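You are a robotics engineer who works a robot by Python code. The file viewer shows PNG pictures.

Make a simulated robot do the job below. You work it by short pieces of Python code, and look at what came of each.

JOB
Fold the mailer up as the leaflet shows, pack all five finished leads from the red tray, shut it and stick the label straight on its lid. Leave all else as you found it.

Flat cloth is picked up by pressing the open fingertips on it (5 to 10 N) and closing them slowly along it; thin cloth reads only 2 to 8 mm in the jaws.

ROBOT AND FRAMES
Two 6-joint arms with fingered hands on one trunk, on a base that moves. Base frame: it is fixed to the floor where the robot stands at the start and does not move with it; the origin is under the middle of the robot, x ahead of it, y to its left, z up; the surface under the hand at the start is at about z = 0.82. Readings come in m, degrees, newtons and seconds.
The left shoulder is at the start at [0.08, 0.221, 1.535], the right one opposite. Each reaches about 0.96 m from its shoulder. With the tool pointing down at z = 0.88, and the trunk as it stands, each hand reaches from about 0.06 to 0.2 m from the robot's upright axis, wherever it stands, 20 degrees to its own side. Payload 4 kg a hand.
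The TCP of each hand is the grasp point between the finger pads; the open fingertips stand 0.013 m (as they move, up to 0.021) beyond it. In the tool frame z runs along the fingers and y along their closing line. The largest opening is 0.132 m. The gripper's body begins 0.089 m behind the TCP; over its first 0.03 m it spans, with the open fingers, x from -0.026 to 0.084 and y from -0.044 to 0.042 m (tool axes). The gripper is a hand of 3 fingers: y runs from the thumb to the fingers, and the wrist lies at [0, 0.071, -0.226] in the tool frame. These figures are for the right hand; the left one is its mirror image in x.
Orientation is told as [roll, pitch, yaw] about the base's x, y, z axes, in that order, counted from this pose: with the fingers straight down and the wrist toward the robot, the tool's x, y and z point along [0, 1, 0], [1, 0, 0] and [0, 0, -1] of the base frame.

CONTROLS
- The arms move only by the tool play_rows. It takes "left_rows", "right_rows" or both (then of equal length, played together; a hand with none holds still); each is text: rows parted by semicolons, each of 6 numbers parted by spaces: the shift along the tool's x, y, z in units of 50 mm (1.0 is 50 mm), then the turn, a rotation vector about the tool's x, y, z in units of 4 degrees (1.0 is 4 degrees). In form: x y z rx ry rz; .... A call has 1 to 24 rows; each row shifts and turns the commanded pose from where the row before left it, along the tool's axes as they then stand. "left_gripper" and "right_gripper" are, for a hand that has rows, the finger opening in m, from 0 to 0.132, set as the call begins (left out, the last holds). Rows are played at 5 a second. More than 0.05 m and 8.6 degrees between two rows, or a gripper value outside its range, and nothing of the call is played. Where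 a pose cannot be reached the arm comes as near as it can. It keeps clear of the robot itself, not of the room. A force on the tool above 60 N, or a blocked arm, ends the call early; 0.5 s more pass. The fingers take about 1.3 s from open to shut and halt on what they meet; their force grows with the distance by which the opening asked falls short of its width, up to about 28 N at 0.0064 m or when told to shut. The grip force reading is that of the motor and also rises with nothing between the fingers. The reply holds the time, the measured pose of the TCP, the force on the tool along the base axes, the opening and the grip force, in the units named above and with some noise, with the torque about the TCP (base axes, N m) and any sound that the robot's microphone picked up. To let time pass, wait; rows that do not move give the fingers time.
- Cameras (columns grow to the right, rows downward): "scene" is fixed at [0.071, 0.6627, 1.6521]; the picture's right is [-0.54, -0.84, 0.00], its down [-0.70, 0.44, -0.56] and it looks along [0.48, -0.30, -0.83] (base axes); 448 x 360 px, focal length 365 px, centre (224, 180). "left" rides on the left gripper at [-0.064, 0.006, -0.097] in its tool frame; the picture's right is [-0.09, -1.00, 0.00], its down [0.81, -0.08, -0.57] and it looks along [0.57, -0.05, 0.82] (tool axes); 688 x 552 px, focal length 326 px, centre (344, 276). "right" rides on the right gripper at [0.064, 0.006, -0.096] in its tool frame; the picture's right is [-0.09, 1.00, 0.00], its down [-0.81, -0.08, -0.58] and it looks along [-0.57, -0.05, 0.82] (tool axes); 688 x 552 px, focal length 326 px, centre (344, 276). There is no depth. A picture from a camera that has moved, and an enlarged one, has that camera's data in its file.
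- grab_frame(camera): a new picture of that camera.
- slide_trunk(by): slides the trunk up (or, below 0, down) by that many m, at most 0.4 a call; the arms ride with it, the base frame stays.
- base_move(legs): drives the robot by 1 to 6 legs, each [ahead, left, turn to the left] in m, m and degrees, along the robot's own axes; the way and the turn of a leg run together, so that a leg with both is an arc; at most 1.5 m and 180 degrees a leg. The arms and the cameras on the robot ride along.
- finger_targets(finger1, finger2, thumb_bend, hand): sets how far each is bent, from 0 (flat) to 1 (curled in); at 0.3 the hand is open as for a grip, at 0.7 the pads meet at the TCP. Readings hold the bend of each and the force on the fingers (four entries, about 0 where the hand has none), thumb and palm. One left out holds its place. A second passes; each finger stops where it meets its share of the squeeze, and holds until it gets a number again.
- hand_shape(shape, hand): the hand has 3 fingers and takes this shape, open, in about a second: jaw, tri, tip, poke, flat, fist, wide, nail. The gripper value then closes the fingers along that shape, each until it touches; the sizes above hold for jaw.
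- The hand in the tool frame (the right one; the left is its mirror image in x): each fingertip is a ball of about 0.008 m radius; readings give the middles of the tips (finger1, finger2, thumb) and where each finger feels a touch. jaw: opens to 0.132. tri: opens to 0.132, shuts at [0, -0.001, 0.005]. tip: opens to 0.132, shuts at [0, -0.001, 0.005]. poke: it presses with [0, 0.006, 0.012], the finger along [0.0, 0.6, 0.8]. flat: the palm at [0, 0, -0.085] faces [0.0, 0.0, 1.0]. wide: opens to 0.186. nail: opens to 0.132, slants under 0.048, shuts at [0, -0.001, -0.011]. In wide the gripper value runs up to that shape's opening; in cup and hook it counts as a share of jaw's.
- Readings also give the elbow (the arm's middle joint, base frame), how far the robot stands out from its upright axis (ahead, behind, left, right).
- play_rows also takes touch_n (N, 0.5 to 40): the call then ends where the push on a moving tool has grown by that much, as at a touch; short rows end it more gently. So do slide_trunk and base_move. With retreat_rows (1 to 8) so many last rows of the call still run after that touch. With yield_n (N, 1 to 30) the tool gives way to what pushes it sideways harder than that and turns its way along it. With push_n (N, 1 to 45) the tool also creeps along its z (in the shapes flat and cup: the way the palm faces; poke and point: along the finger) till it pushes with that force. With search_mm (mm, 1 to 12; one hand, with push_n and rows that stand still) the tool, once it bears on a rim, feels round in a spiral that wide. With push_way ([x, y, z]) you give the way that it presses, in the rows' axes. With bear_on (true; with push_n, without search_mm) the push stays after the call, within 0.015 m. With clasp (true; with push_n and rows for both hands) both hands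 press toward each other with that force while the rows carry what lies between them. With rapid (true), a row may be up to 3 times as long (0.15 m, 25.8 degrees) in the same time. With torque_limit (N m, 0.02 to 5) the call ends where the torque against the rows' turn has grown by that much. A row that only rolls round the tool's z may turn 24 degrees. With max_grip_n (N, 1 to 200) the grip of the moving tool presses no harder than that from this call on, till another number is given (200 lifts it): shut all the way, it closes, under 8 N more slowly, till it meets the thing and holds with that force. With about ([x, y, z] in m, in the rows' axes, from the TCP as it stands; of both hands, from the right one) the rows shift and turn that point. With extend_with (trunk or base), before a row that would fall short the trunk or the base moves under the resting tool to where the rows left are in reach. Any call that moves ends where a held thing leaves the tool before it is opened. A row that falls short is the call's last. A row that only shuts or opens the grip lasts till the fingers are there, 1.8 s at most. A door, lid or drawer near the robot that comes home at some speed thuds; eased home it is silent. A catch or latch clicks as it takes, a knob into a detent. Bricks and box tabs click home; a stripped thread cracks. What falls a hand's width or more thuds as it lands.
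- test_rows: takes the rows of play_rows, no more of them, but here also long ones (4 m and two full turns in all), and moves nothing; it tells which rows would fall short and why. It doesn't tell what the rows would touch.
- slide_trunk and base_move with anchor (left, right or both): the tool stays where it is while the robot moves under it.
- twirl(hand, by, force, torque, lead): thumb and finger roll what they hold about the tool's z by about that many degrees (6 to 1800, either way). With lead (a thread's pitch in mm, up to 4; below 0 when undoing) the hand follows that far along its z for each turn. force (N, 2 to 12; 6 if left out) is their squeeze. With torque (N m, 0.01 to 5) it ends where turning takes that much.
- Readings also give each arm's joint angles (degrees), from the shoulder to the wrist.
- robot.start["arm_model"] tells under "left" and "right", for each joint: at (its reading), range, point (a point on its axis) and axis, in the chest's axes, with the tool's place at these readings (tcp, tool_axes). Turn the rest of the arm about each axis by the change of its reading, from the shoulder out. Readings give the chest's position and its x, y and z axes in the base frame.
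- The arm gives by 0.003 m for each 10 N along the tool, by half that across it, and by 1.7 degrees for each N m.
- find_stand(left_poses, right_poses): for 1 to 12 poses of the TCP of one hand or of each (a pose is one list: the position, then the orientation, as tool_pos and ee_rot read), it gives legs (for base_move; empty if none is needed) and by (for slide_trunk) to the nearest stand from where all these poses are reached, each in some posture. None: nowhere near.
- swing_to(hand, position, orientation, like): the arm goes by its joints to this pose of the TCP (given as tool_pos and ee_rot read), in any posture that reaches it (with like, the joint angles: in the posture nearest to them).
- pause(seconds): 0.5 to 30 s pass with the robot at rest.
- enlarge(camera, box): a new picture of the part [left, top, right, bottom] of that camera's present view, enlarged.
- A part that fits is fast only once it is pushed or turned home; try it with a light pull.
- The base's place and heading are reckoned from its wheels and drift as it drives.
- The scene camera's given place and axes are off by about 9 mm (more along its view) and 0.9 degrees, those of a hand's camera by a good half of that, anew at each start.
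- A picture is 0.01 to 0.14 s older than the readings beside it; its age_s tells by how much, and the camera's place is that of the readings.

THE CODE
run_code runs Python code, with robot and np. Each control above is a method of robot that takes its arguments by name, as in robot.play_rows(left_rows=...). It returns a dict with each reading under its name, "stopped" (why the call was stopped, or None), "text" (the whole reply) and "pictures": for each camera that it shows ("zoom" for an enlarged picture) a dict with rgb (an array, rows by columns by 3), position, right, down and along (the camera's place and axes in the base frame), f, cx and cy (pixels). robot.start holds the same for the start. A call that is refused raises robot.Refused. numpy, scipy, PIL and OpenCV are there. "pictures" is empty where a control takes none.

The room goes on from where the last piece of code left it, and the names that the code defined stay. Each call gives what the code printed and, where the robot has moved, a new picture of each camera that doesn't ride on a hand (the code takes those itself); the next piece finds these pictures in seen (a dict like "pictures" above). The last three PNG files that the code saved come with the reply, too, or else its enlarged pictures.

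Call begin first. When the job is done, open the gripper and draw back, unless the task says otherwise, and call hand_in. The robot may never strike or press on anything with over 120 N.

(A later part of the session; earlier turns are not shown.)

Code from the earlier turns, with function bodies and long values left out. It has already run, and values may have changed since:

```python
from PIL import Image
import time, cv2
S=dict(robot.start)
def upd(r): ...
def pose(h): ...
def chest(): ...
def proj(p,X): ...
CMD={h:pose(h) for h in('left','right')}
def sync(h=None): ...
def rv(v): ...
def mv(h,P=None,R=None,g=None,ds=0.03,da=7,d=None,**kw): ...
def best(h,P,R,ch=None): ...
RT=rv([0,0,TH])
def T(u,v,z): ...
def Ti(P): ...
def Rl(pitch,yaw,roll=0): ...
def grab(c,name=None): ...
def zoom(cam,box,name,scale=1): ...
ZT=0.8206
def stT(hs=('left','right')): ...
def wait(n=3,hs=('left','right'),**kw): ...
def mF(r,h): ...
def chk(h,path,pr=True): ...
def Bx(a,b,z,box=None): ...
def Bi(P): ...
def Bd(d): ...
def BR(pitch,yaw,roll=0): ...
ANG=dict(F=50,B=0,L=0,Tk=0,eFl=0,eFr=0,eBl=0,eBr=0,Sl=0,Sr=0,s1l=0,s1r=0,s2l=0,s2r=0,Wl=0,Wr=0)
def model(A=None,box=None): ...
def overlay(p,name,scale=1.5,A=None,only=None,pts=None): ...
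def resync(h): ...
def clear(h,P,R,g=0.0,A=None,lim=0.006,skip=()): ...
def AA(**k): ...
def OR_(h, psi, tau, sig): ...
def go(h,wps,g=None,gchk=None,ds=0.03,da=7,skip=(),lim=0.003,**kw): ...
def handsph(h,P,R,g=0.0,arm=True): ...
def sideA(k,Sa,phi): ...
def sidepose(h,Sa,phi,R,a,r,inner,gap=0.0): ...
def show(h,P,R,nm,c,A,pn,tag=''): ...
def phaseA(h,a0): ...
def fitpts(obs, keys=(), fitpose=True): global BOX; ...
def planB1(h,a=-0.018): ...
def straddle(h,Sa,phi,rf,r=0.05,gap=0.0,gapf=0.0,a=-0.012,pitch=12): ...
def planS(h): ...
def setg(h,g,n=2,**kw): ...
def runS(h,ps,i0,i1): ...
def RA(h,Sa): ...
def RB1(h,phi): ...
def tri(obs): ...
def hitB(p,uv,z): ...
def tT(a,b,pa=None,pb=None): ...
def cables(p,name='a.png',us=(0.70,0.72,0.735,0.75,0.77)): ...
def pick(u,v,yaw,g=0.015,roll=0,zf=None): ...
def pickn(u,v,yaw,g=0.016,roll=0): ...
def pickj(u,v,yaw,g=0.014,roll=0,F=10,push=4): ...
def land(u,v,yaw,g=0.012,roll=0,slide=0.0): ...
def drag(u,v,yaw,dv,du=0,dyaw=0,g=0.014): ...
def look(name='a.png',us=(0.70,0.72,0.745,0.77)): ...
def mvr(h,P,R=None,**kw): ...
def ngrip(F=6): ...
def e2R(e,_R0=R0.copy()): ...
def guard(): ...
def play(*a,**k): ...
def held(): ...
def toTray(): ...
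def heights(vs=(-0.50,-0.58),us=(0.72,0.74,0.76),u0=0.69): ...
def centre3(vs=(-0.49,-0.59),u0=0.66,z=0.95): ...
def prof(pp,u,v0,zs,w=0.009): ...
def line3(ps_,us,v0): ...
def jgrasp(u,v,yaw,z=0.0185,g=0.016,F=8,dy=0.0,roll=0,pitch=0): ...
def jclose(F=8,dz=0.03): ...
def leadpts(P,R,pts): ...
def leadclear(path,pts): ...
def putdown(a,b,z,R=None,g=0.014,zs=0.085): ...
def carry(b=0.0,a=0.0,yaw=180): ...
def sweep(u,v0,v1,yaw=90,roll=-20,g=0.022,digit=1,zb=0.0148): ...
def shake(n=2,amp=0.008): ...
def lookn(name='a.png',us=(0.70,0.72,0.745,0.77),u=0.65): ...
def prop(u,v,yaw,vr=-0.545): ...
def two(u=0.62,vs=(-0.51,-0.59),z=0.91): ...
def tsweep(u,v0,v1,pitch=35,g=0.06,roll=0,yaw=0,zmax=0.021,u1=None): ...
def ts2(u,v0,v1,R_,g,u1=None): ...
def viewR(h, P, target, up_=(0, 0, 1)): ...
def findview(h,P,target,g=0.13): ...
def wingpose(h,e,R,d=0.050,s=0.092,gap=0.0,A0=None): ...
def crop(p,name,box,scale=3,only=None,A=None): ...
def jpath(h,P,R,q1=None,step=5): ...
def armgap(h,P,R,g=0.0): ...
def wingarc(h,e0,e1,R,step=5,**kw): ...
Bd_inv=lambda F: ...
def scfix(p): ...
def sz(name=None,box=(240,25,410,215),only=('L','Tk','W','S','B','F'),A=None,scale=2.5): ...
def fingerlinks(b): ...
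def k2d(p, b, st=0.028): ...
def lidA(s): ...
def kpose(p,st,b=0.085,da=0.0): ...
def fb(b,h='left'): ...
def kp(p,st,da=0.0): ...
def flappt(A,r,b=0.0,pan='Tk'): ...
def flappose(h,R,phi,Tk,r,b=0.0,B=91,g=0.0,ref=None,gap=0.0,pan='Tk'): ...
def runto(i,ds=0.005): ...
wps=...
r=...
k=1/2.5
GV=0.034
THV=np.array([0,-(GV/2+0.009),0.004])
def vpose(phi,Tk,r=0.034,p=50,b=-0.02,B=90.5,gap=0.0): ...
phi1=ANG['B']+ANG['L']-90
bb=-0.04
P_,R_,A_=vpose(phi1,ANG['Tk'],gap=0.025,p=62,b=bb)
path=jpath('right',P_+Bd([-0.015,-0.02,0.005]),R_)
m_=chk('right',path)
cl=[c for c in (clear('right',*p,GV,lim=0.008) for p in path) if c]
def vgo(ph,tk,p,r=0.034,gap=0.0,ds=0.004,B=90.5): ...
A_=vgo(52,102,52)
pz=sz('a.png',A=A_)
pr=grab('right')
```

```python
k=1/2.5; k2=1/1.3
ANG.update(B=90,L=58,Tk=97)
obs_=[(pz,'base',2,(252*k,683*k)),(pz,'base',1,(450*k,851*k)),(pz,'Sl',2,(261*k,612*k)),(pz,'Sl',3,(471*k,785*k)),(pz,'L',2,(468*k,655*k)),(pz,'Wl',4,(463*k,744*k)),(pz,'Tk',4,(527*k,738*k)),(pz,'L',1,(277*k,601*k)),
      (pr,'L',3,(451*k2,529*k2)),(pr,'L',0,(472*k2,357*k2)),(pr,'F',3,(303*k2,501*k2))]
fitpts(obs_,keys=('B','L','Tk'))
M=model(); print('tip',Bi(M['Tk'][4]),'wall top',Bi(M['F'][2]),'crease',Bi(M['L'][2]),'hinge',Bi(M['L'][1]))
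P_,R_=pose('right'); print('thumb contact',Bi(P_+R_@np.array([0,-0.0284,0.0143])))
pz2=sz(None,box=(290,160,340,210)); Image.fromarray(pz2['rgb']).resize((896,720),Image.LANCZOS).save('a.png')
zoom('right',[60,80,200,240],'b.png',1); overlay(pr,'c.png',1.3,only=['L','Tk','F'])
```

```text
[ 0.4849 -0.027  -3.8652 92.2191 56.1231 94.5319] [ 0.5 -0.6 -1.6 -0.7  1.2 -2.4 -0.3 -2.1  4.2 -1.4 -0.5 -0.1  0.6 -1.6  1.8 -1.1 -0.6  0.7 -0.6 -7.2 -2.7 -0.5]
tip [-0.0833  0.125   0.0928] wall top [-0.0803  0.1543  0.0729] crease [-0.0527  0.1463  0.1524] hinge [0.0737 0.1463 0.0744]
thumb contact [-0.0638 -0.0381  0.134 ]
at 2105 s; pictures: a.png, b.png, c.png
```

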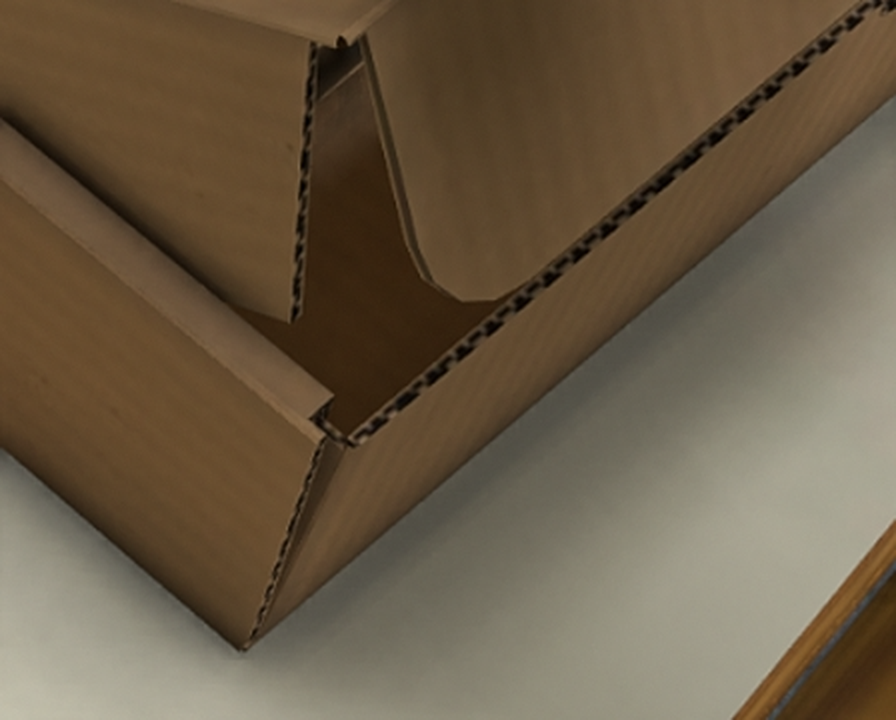

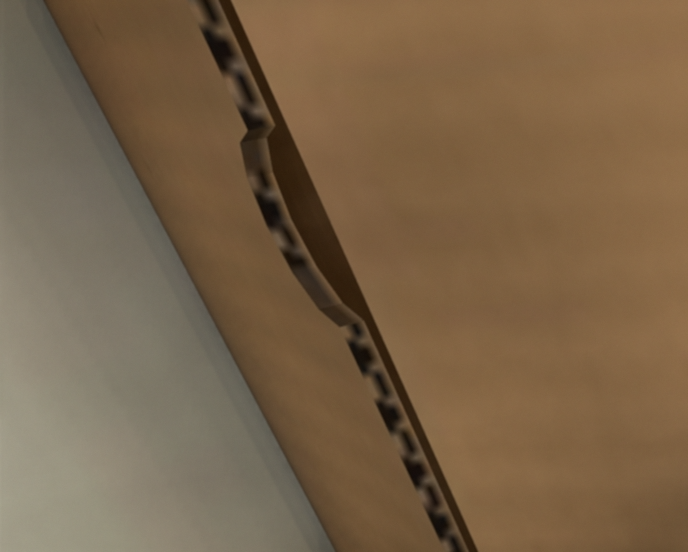

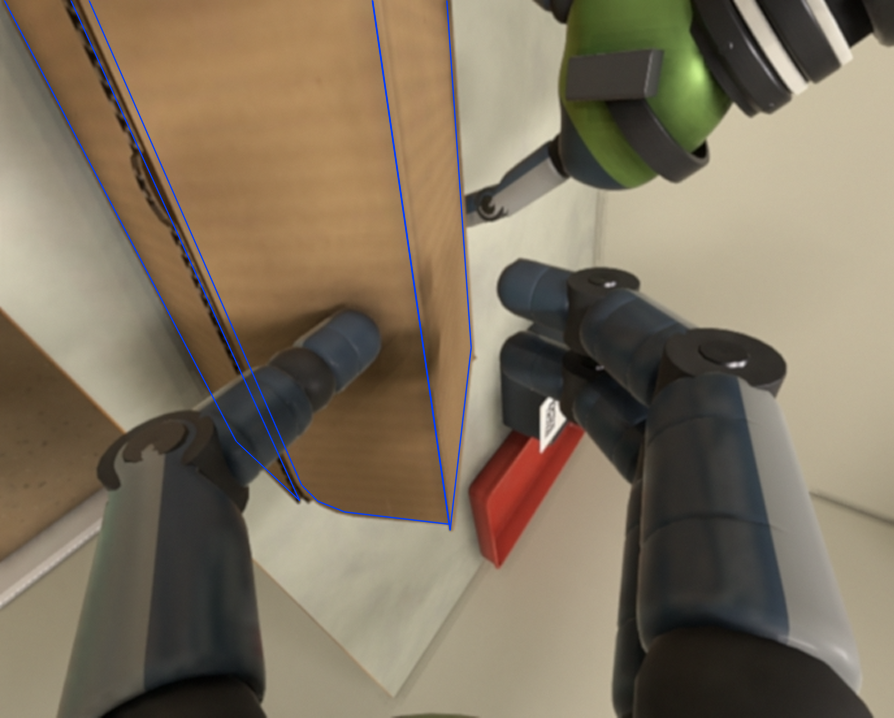

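```python
cur=(58.3,94.5); base_=CMD['right'][0]-vpose(*cur,r=0.021,p=52,b=bb,B=92.2)[0]; print(np.round(Bd_inv(base_),4))
def vrel(ph,tk,p=52,ds=0.002,**kw):
    P_,R_,A_=vpose(ph,tk,r=0.021,p=p,b=bb,B=92.2); rr=mv('right',P_+base_,R_,ds=ds,da=2,**kw); rr=wait(2,('right',))
    print(ph,tk,'F',np.round(Bd_inv(mF(rr,'right')),1),S['right_finger forces'],rr.get('right_touch'),'left',np.round(Bd_inv(np.array(S['left_ft_force'])),1)); return A_
A_=vrel(58.3,104); A_=vrel(62,104)
pr=grab('right'); overlay(pr,'c.png',1.3,A=A_,only=['L','Tk','F'])
pz2=sz('a.png',box=(290,160,340,210),A=A_,only=['L','Tk','F'],scale=2)
```

```text
[0.0005 0.0023 0.0014]
58.3 104 F [-7.8  1.1  5. ] [0.0, 0.0, 0.0, 0.0, 8.1, 0.0] [None, None, [0.0, -0.0277, 0.015]] left [ 5.7  0.4 -1.5]
62 104 F [-7.6  1.6  4.2] [0.0, 0.0, 0.0, 0.0, 8.3, 0.0] [None, None, [-0.0001, -0.0279, 0.0141]] left [ 5.7 -0.  -0.6]
at 2109 s; pictures: scene, c.png, a.png
```

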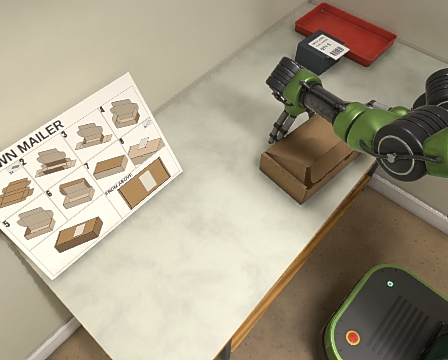

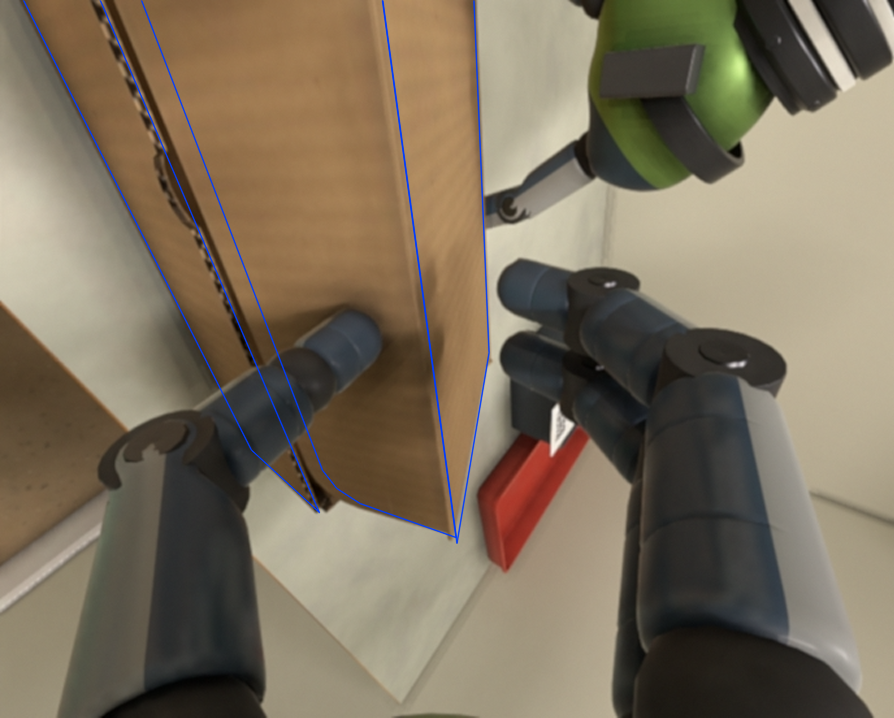

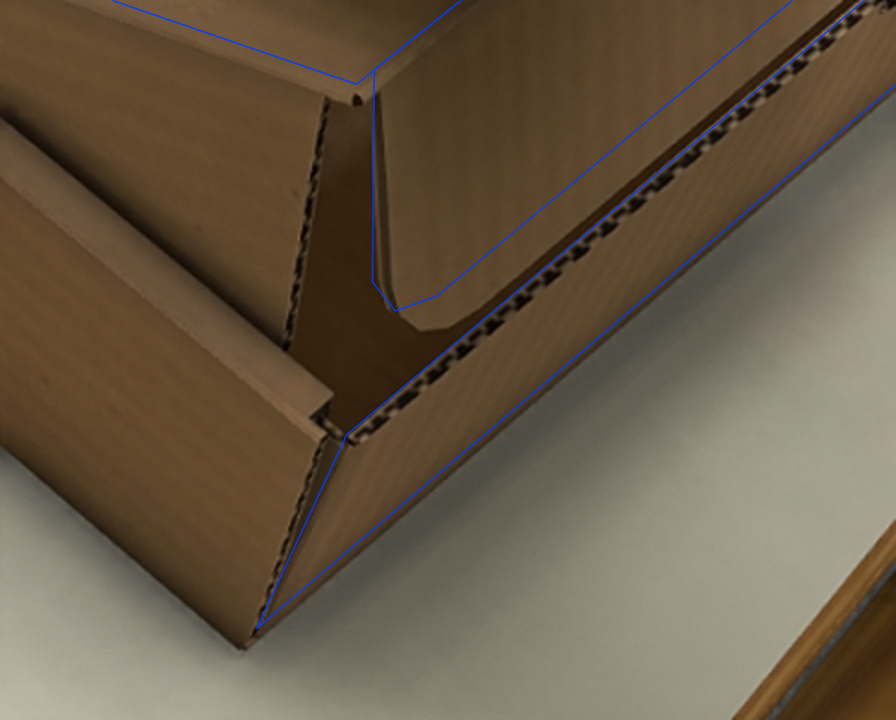

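```python
A_=vrel(62.5,106.5); A_=vrel(66,106.5); A_=vrel(69,105)
pr=grab('right'); overlay(pr,'c.png',1.3,A=A_,only=['L','Tk','F'])
pz2=sz(None,box=(290,160,340,210)); Image.fromarray(pz2['rgb']).resize((896,720),Image.LANCZOS).save('a.png')
```

```text
62.5 106.5 F [-7.1  1.7  3.7] [0.0, 0.0, 0.0, 0.1, 8.2, 0.0] [None, None, [0.0001, -0.0284, 0.0134]] left [ 6.9  0.9 -1.1]
66 106.5 F [-7.1  2.   3.4] [0.0, 0.0, 0.0, 0.0, 7.8, 0.0] [None, None, [0.0004, -0.0275, 0.0134]] left [ 5.7 -0.1 -1.2]
69 105 F [-6.   0.9  2.6] [0.0, 0.0, 0.1, 0.0, 6.2, 0.0] [None, None, [-0.0002, -0.0272, 0.0139]] left [ 5.1  0.4 -1.6]
at 2114 s; pictures: scene, c.png, a.png
```

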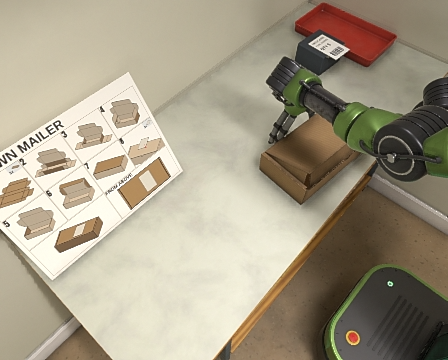

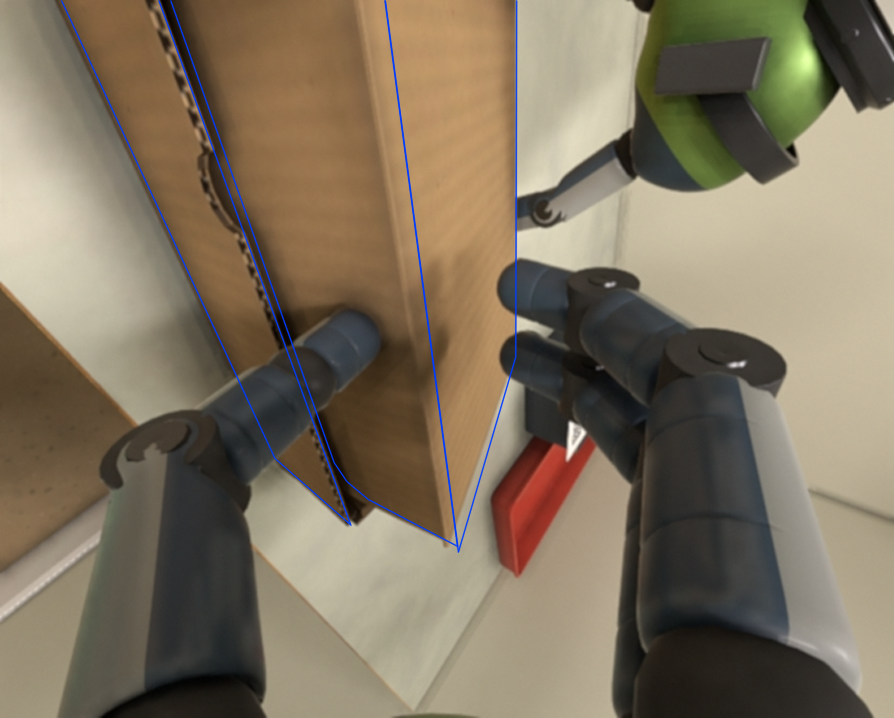

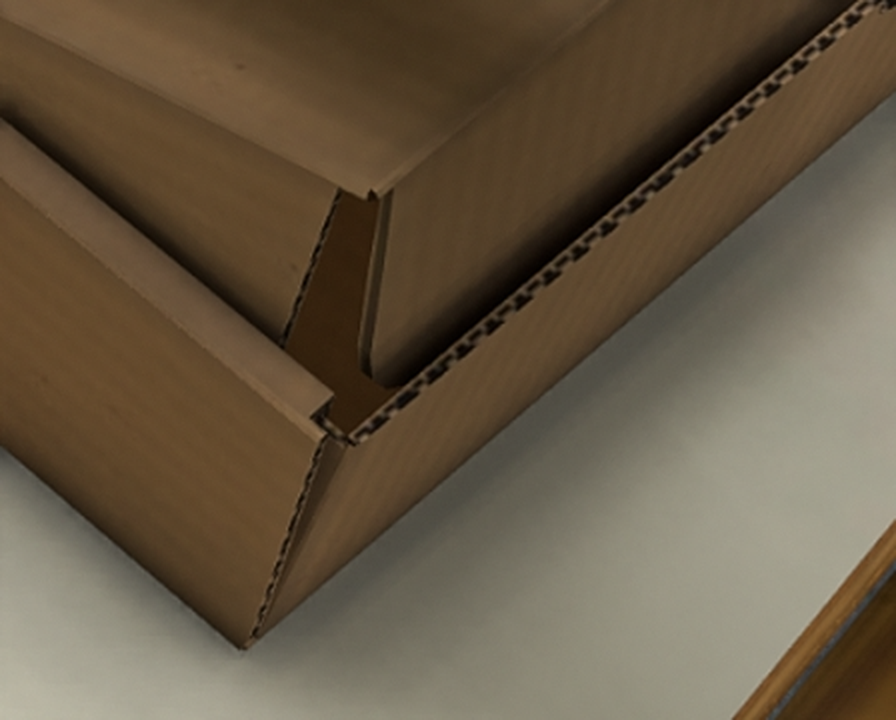

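```python
A_=vrel(73.5,103,touch_n=6)
sync('right')
mvr('right',CMD['right'][0]+Bd([-0.012,0,0.003]),ds=0.002); mvr('right',CMD['right'][0]+Bd([-0.03,0,0.04]),ds=0.01); resync('right'); wait(3)
pz=sz('a.png',A=AA(B=92,L=75,Tk=100)); pr=grab('right','b.png')
```

```text
73.5 103 F [-4.8  1.   2.2] [0.1, 0.1, 0.0, 0.1, 5.4, 0.1] [None, None, [0.0002, -0.0259, 0.0128]] left [ 4.4  0.9 -0.3]
at 2122 s; pictures: scene, a.png, b.png
```

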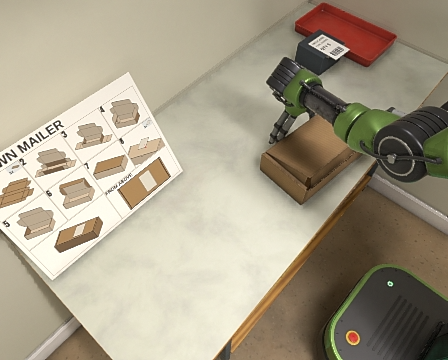

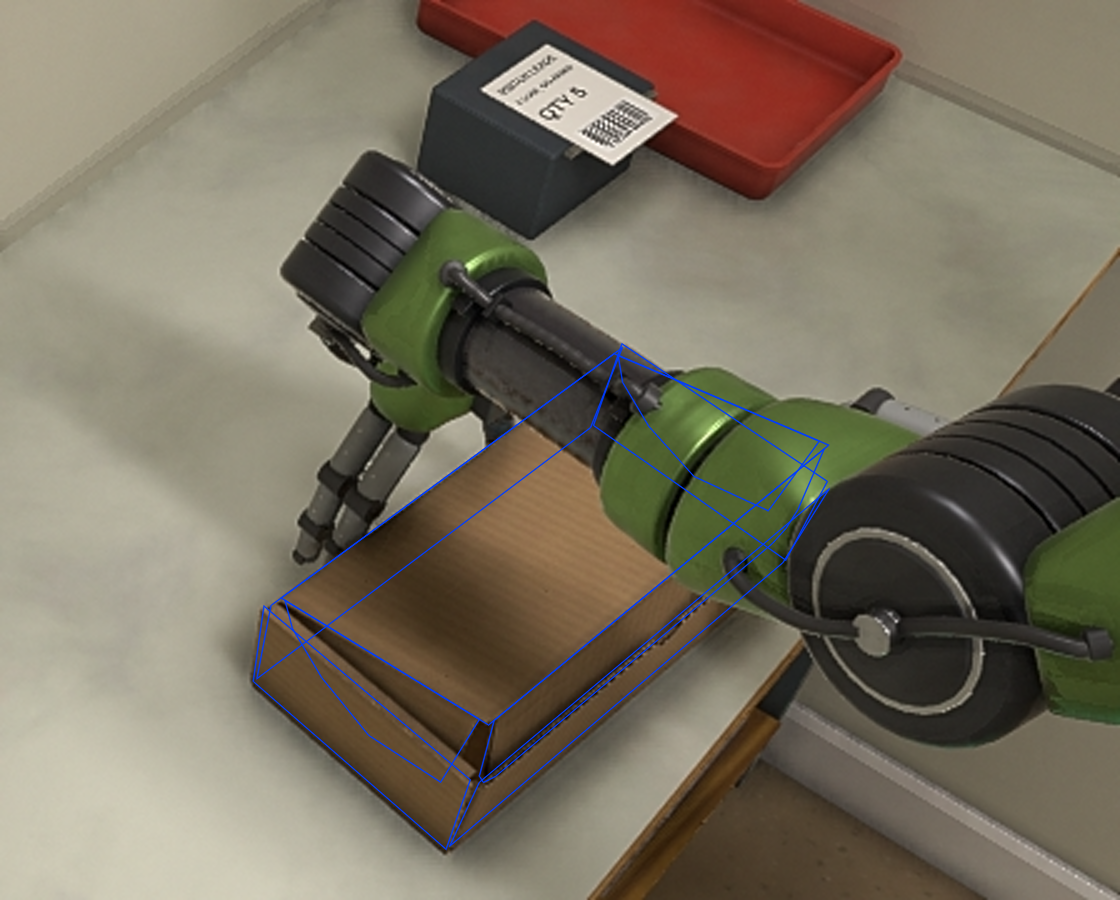

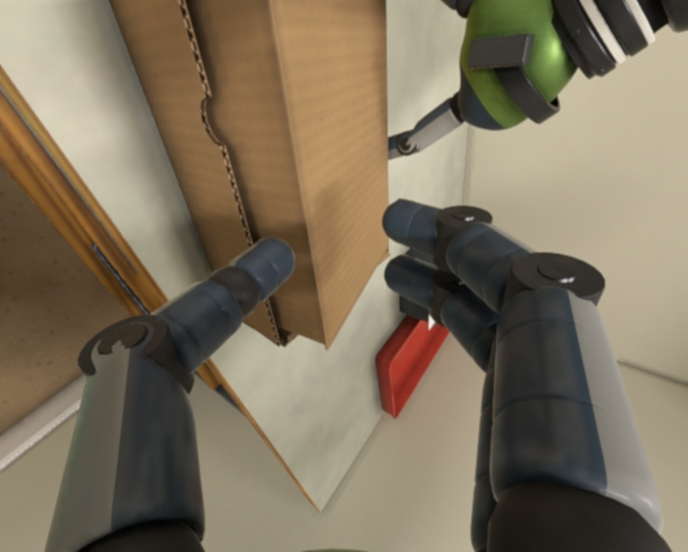

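```python
ANG.update(B=92,L=75,Tk=97)
mvr('left',CMD['left'][0]+Bd([0.008,0,0.01]),ds=0.005); resync('left')
go('left',[(Bx(0.10,0.03,0.14),BR(5,85)),(Bx(0.09,0.20,0.15),BR(5,86)),(Bx(0.03,0.28,0.16),OR_('left',60,30,-75)),(Bx(-0.03,0.30,0.12),OR_('left',68,55,-88))],g=0.132,lim=0.002)
path=jpath('right',Bx(-0.05,0.0,0.16),BR(12,-90)); m_=chk('right',path); cl=[c for c in (clear('right',*p,GV,lim=0.008) for p in path) if c]; print(cl[:3])
assert m_>2 and not cl
play(R=path,rg=0.0); resync('right'); wait(4,('right',))
mv('right',Bx(-0.05,0.0,0.122),ds=0.01)
for z_ in (0.112,0.104,0.097,0.092,0.088):
    r=mv('right',Bx(-0.05,0.0,z_),ds=0.002,touch_n=10); r2=wait(2,('right',)); print(z_,round(Bi(pose('right')[0])[2],4),np.round(Bd_inv(mF(r2,'right')),1))
    if r['stopped'] or mF(r2,'right')[2]>10: break
pl=grab('left','b.png'); pz=sz('a.png',A=AA(B=92,L=88,Tk=92))
```

```text
right min margin 13.1 end q [-21.   6.   0. 109.  31. -86. 118.]
[]
0.112 0.1124 [-0.6 -0.1  2.4]
0.104 0.1035 [-0.6  0.3  2.1]
0.097 0.0961 [-0.5  0.1  1.8]
0.092 0.0918 [0.9 0.3 1.7]
0.088 0.0889 [-0.5 -0.4  1.3]
at 2144 s; pictures: scene, b.png, a.png
```

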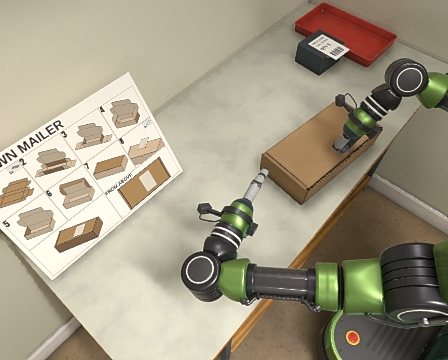

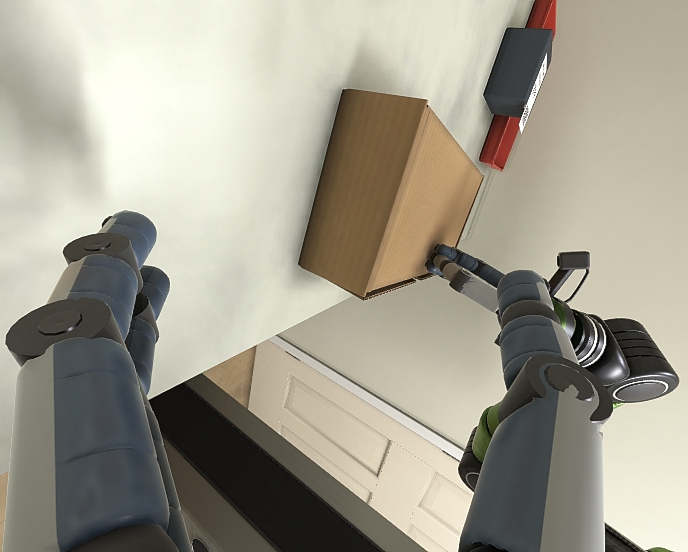

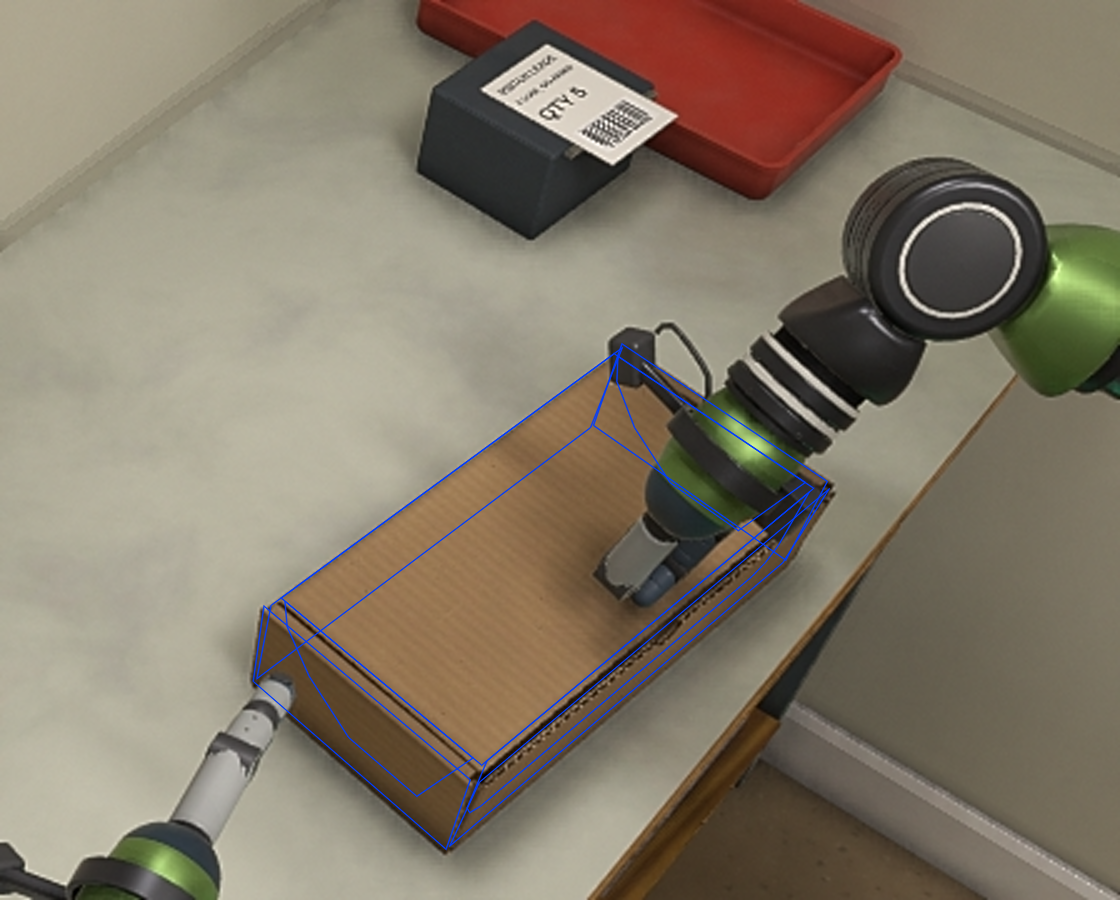

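```python
for z_ in (0.086,0.084,0.082,0.080):
    r=mv('right',Bx(-0.05,0.0,z_),ds=0.001,touch_n=6); r2=wait(2,('right',)); print(z_,round(Bi(pose('right')[0])[2],4),np.round(Bd_inv(mF(r2,'right')),1))
    if r['stopped'] or mF(r2,'right')[2]>5: break
sync('right'); mvr('right',Bx(-0.05,0.0,0.13),ds=0.004); resync('right')
go('right',[(Bx(-0.04,-0.22,0.18),BR(20,-90))],skip=('L','Tk'))
r=robot.pause(seconds=3); upd(r)
pl=grab('left'); zoom('left',[280,70,520,320],'b.png',1.3); pz=sz(None); Image.fromarray(pz['rgb']).resize((1120,900),Image.LANCZOS).save('a.png')
```

```text
0.086 0.0864 [-0.1 -0.8  1.7]
0.084 0.0844 [-0.7 -0.6  4.3]
0.082 0.0839 [-1.8 -1.9  8. ]
at 2157 s; pictures: scene, b.png, a.png
```

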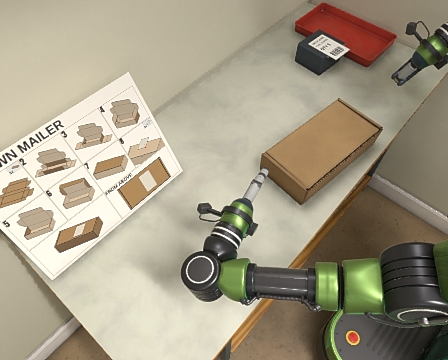

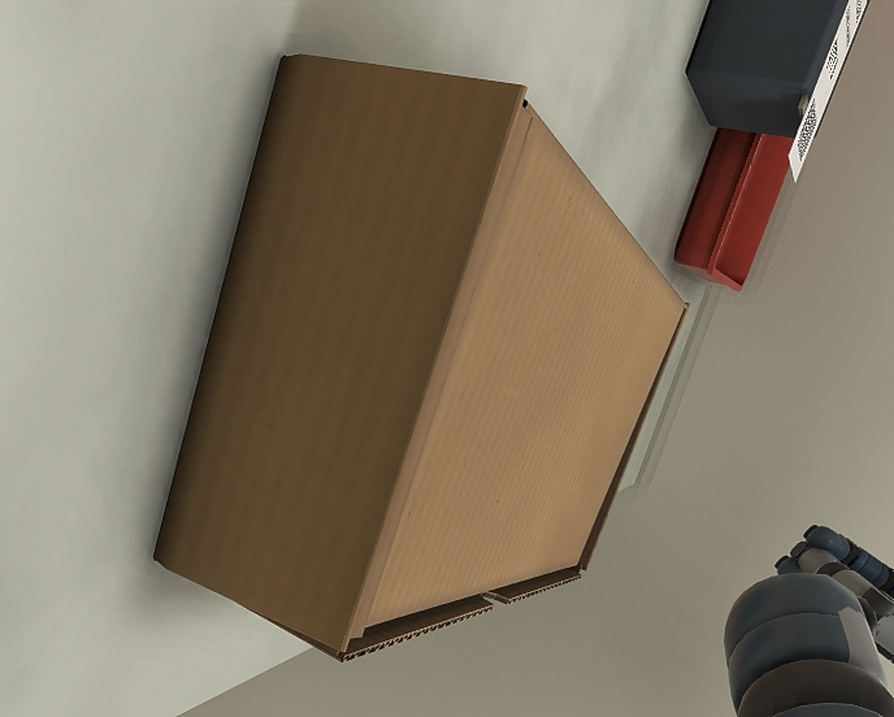

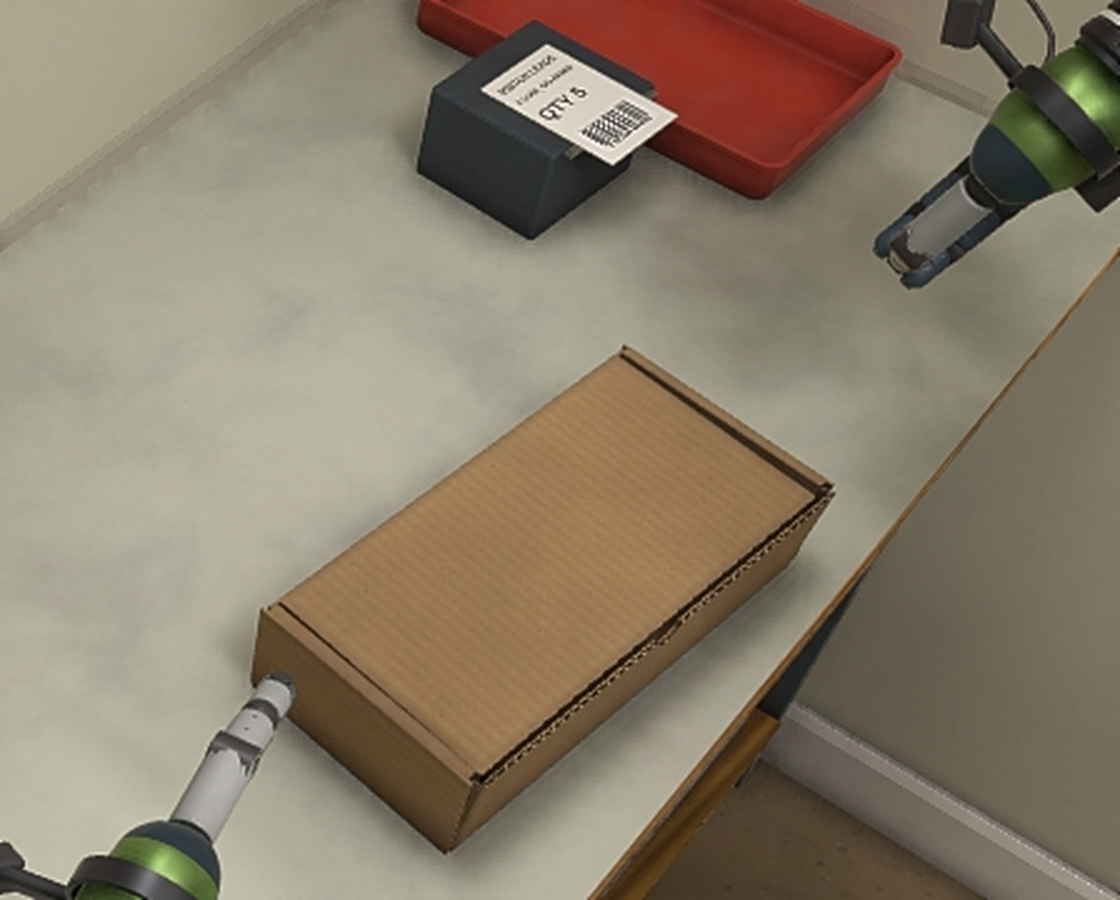

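```python
ANG.update(B=92,L=90,Tk=90,F=84.5)
tgt=T(0.70,-0.36,ZT+0.10); PV=[]
for P_ in (T(0.58,-0.36,1.13),T(0.56,-0.22,1.10),T(0.56,-0.50,1.08)):
    v_=findview('right',P_,tgt)
    if v_ is None: continue
    go('right',[v_],g=0.132); wait(4,('right',)); PV.append(grab('right','abc'[len(PV)]+'.png')); print(Ti(v_[0]))
```

```text
no view
right view 10.9 90
[ 0.6192 -0.276   1.0181]
right view 15.0 0
[ 0.6268 -0.4417  1.0059]
at 2167 s; pictures: scene, a.png, b.png
```

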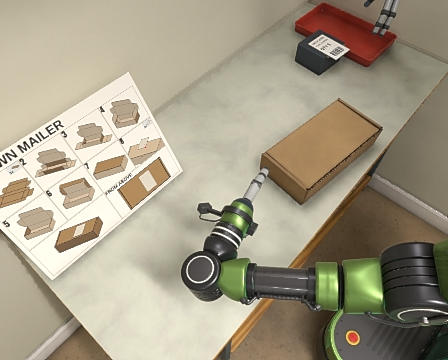

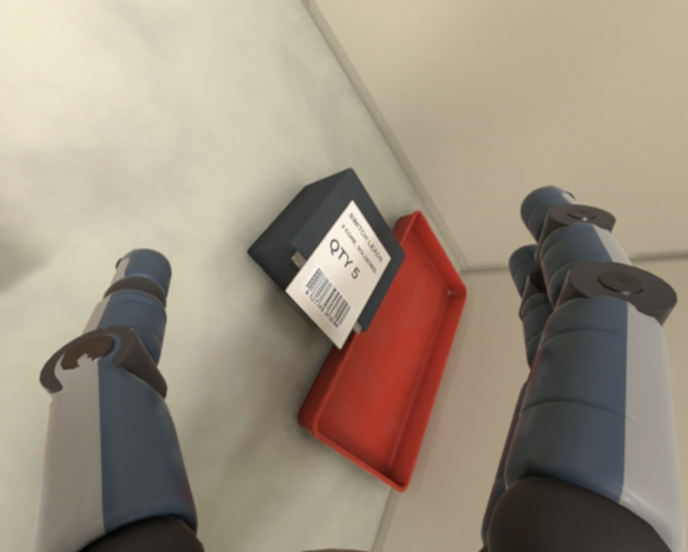

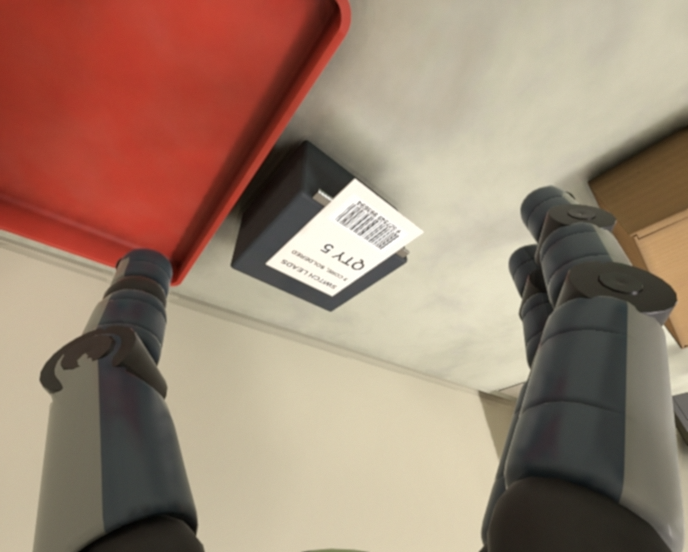

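```python
def quad(p,seed,thr=150):
    im=np.asarray(p['rgb']).astype(np.float32); g=im.min(2)
    m=(g>thr).astype(np.uint8); n,lab=cv2.connectedComponents(m); c=(lab==lab[seed[1],seed[0]]).astype(np.uint8)
    return c
zoom('right',[220,130,440,320],'c.png',1.3)
for p,box,nm in ((PV[0],(235,155,425,360),'a.png'),(PV[1],(220,130,440,320),'b.png')):
    im=Image.fromarray(np.asarray(p['rgb']).astype(np.uint8)).crop(box); im.resize((im.width*5,im.height*5),Image.BICUBIC).save(nm)
```

```text
at 2167 s; pictures: c.png, a.png, b.png
```

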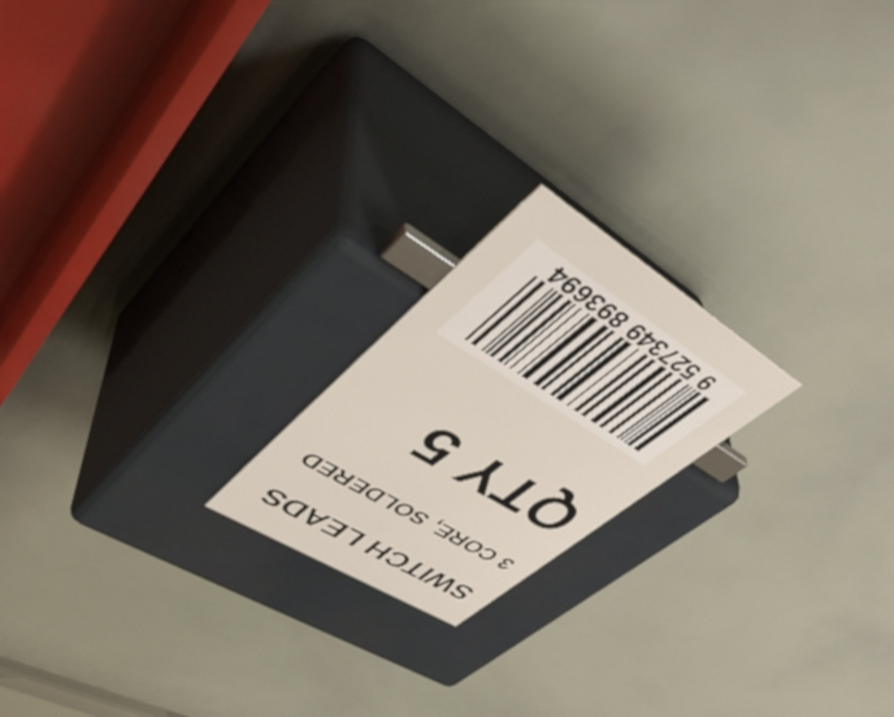

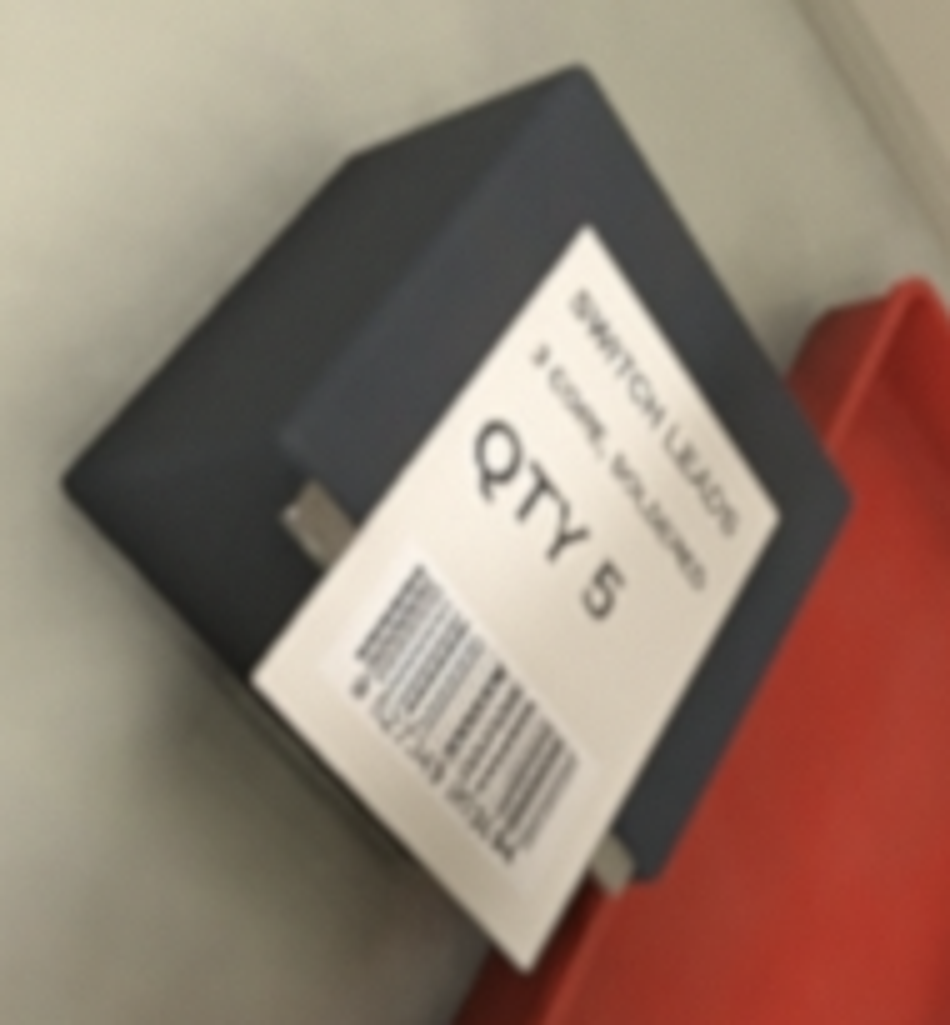

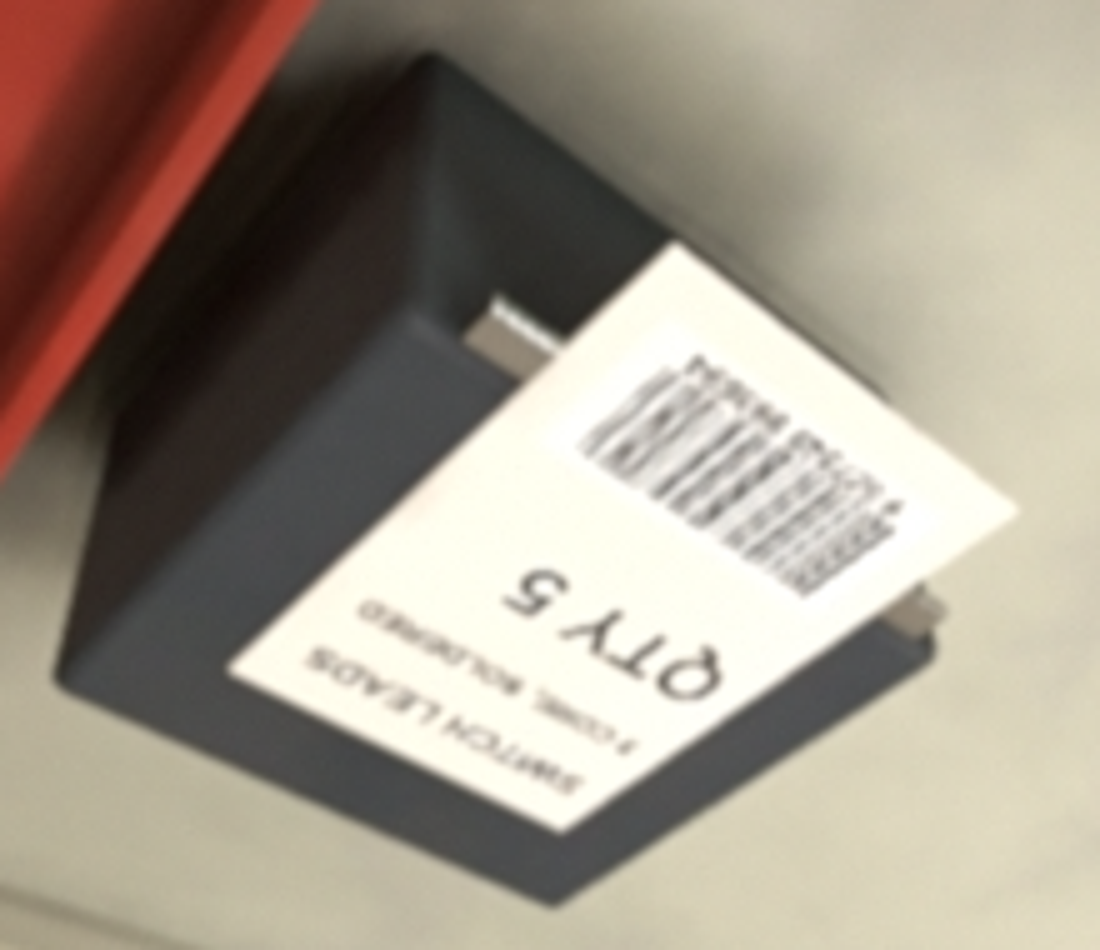

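```python
f0=lambda x,y:(235+x/5,155+y/5); f1=lambda x,y:(220+x/5,130+y/5)
pts_={'NL':((250,680),(1024,510)),'NR':((528,976),(676,239)),'FR':((782,518),(225,669)),'FL':((588,224),(562,835)),'barL':((281,515),(950,607)),'barR':((615,894),(497,297)),'topFL':((580,63),(555,910)),'topFR':((854,497),(53,685))}
LB={}
for n_,(a_,b_) in pts_.items():
    X=tri([(PV[0],f0(*a_)),(PV[1],f1(*b_))]); LB[n_]=X; print(n_,(Ti(X)-[0,0,ZT]).round(4),np.round(proj(PV[0],X)-f0(*a_),1),np.round(proj(PV[1],X)-f1(*b_),1))
for a_,b_ in (('NL','NR'),('FL','FR'),('NL','FL'),('NR','FR')):
    d_=Ti(LB[b_]-LB[a_]); print(a_,b_,round(np.linalg.norm(d_),4),round(np.degrees(np.arctan2(d_[1],d_[0])),2))
```

```text
NL [ 0.6545 -0.3281  0.0751] [ 1.1 -1. ] [ 0.9 -1.1]
NR [ 0.6522 -0.4051  0.0753] [ 0.8 -0.8] [ 0.9 -1.2]
FR [ 0.7667 -0.4085  0.0758] [ 0.8 -0.5] [ 0.5 -1. ]
FL [ 0.7689 -0.3313  0.076 ] [ 1.3 -0.8] [ 0.6 -1.2]
barL [ 0.6791 -0.3174  0.0724] [ 0.8 -0.7] [ 0.5 -0.7]
barR [ 0.677  -0.417   0.0727] [ 0.4 -0.4] [ 0.4 -0.6]
topFL [ 0.7953 -0.312   0.0727] [ 1.3 -0.9] [ 0.6 -1.2]
topFR [ 0.7934 -0.4284  0.0721] [ 0.8 -0.5] [ 0.6 -1.1]
NL NR 0.077 -91.75
FL FR 0.0772 -91.64
NL FL 0.1144 -1.58
NR FR 0.1146 -1.69
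at 2167 s; pictures: none, as the robot has not moved
```

```python
LN=(LB['NL']+LB['NR'])/2; Lyaw=-1.67
def RL_(p): return rv([0,0,Lyaw])@Rl(p,0)
le=RL_(90)[:,2]
cp,cR=chest()
for dz in (0,-0.06,-0.12,-0.18):
    ch=(cp+[0,0,dz],cR); o=[]
    for P_,R_ in ((LN+le*0.007,RL_(90)),(LN-le*0.10,RL_(90)),(LN-le*0.1+[0,0,0.06],RL_(85)),(Bx(-0.05,-0.02,0.14),BR(80,0)),(Bx(-0.05,-0.02,0.10),BR(75,0)),(Bx(-0.09,-0.02,0.10),BR(75,0))):
        q_,m_=best('right',P_,R_,ch); o.append((round(m_),None if q_ is None else np.round(q_[[0,1,3,4,5]]).astype(int).tolist()))
    print(dz,o)
    print('   left press',[ (round(best('left',Bx(0.045,-0.02,0.09),R_,ch)[1])) for R_ in (BR(0,90),BR(10,90),OR_('left',70,35,-80))])
```

```text
0 [(58, [17, 13, 60, 25, -26]), (62, [21, -4, 81, 28, -31]), (51, [21, -6, 96, 17, -48]), (41, [-44, -13, 106, -32, -68]), (45, [-43, -11, 102, -27, -68]), (42, [-49, -15, 105, -29, -70])]
   left press [31, 37, 43]
-0.06 [(72, [17, 10, 75, 18, -37]), (53, [21, -7, 94, 22, -41]), (40, [21, -6, 107, 15, -58]), (31, [-44, -12, 116, -30, -77]), (35, [-43, -11, 112, -26, -76]), (32, [-49, -15, 115, -28, -79])]
   left press [23, 29, 40]
-0.12 [(60, [17, 8, 87, 15, -47]), (43, [21, -7, 104, 18, -50]), (32, [21, -5, 115, 14, -67]), (23, [-44, -10, 124, -29, -86]), (26, [-43, -10, 121, -25, -86]), (23, [-49, -14, 124, -28, -88])]
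   left press [17, 22, 36]
-0.18 [(51, [17, 9, 96, 13, -57]), (33, [21, -6, 114, 16, -60]), (25, [21, -2, 122, 13, -78]), (16, [-44, -6, 131, -29, -96]), (19, [-43, -7, 128, -25, -96]), (15, [-49, -11, 132, -28, -98])]
   left press [10, 15, 33]
at 2167 s; pictures: none, as the robot has not moved
```

```python
def envgap(h,P,R,g):
    C,rad,nn=handsph(h,P,R,g); Ct=C@RT; Ct[:,2]-=ZT; o=[]
    for nm,lo,hi in (('disp',(0.677,-0.43,0),(0.797,-0.31,0.076)),('label',(0.652,-0.409,0.074),(0.77,-0.327,0.077)),('tray',(0.585,-0.655,0),(0.91,-0.455,0.038))):
        d=np.linalg.norm(Ct-np.clip(Ct,lo,hi),axis=1)-rad; o.append((round(d.min(),3),nm,nn[d.argmin()]))
    o.append((round((Ct[:,1]-rad).min()+0.69,3),'wall',''))
    return min(o)
mv('right',T(0.56,-0.42,1.06)); mvr('left',CMD['left'][0]+[0,0,0.06]); upd(robot.slide_trunk(by=-0.05)); resync('right'); resync('left'); stT()
path=jpath('right',LN-le*0.10+[0,0,0.09],RL_(80)); m_=chk('right',path); cl=[c for c in (clear('right',*p,0.132,lim=0.01) for p in path) if c]; e_=min(envgap('right',*p,0.132) for p in path); print(cl[:3],e_)
assert m_>2 and not cl and e_[0]>0.015
play(R=path,rg=0.024)
go('right',[(LN-le*0.06,RL_(90))],g=0.024); wait(3,('right',)); resync('right'); mv('right',LN-le*0.035,RL_(90),ds=0.01); wait(3,('right',))
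pr=grab('right'); overlay(pr,'a.png',1.3,only=['zz'],pts=[LB[k_] for k_ in LB]); print(Ti(pose('right')[0])-[0,0,ZT],S['right_fingertips'])
```

```text
left T [0.4765 0.2739 0.951 ] F [0.6 0.  0.9] gap 0.1319 gf 0.2 q [35, 18, 0, 72, 95, -109, 90]
  right T [ 0.56   -0.4198  1.01  ] F [ 0.2  0.3 -0.5] gap 0.1317 gf 0.0 q [22, 21, 0, 102, -4, -80, -151]
right min margin 26.4 end q [ 20.  -4.   0. 111.  12. -69. -18.]
[] (np.float64(0.071), 'label', 'ttip')
[ 0.6173 -0.3647  0.0744] [[0.0123, 0.0202, 0.0052], [-0.0123, 0.0202, 0.0054], [0.0008, -0.0213, 0.0045]]
at 2184 s; pictures: scene, a.png
```

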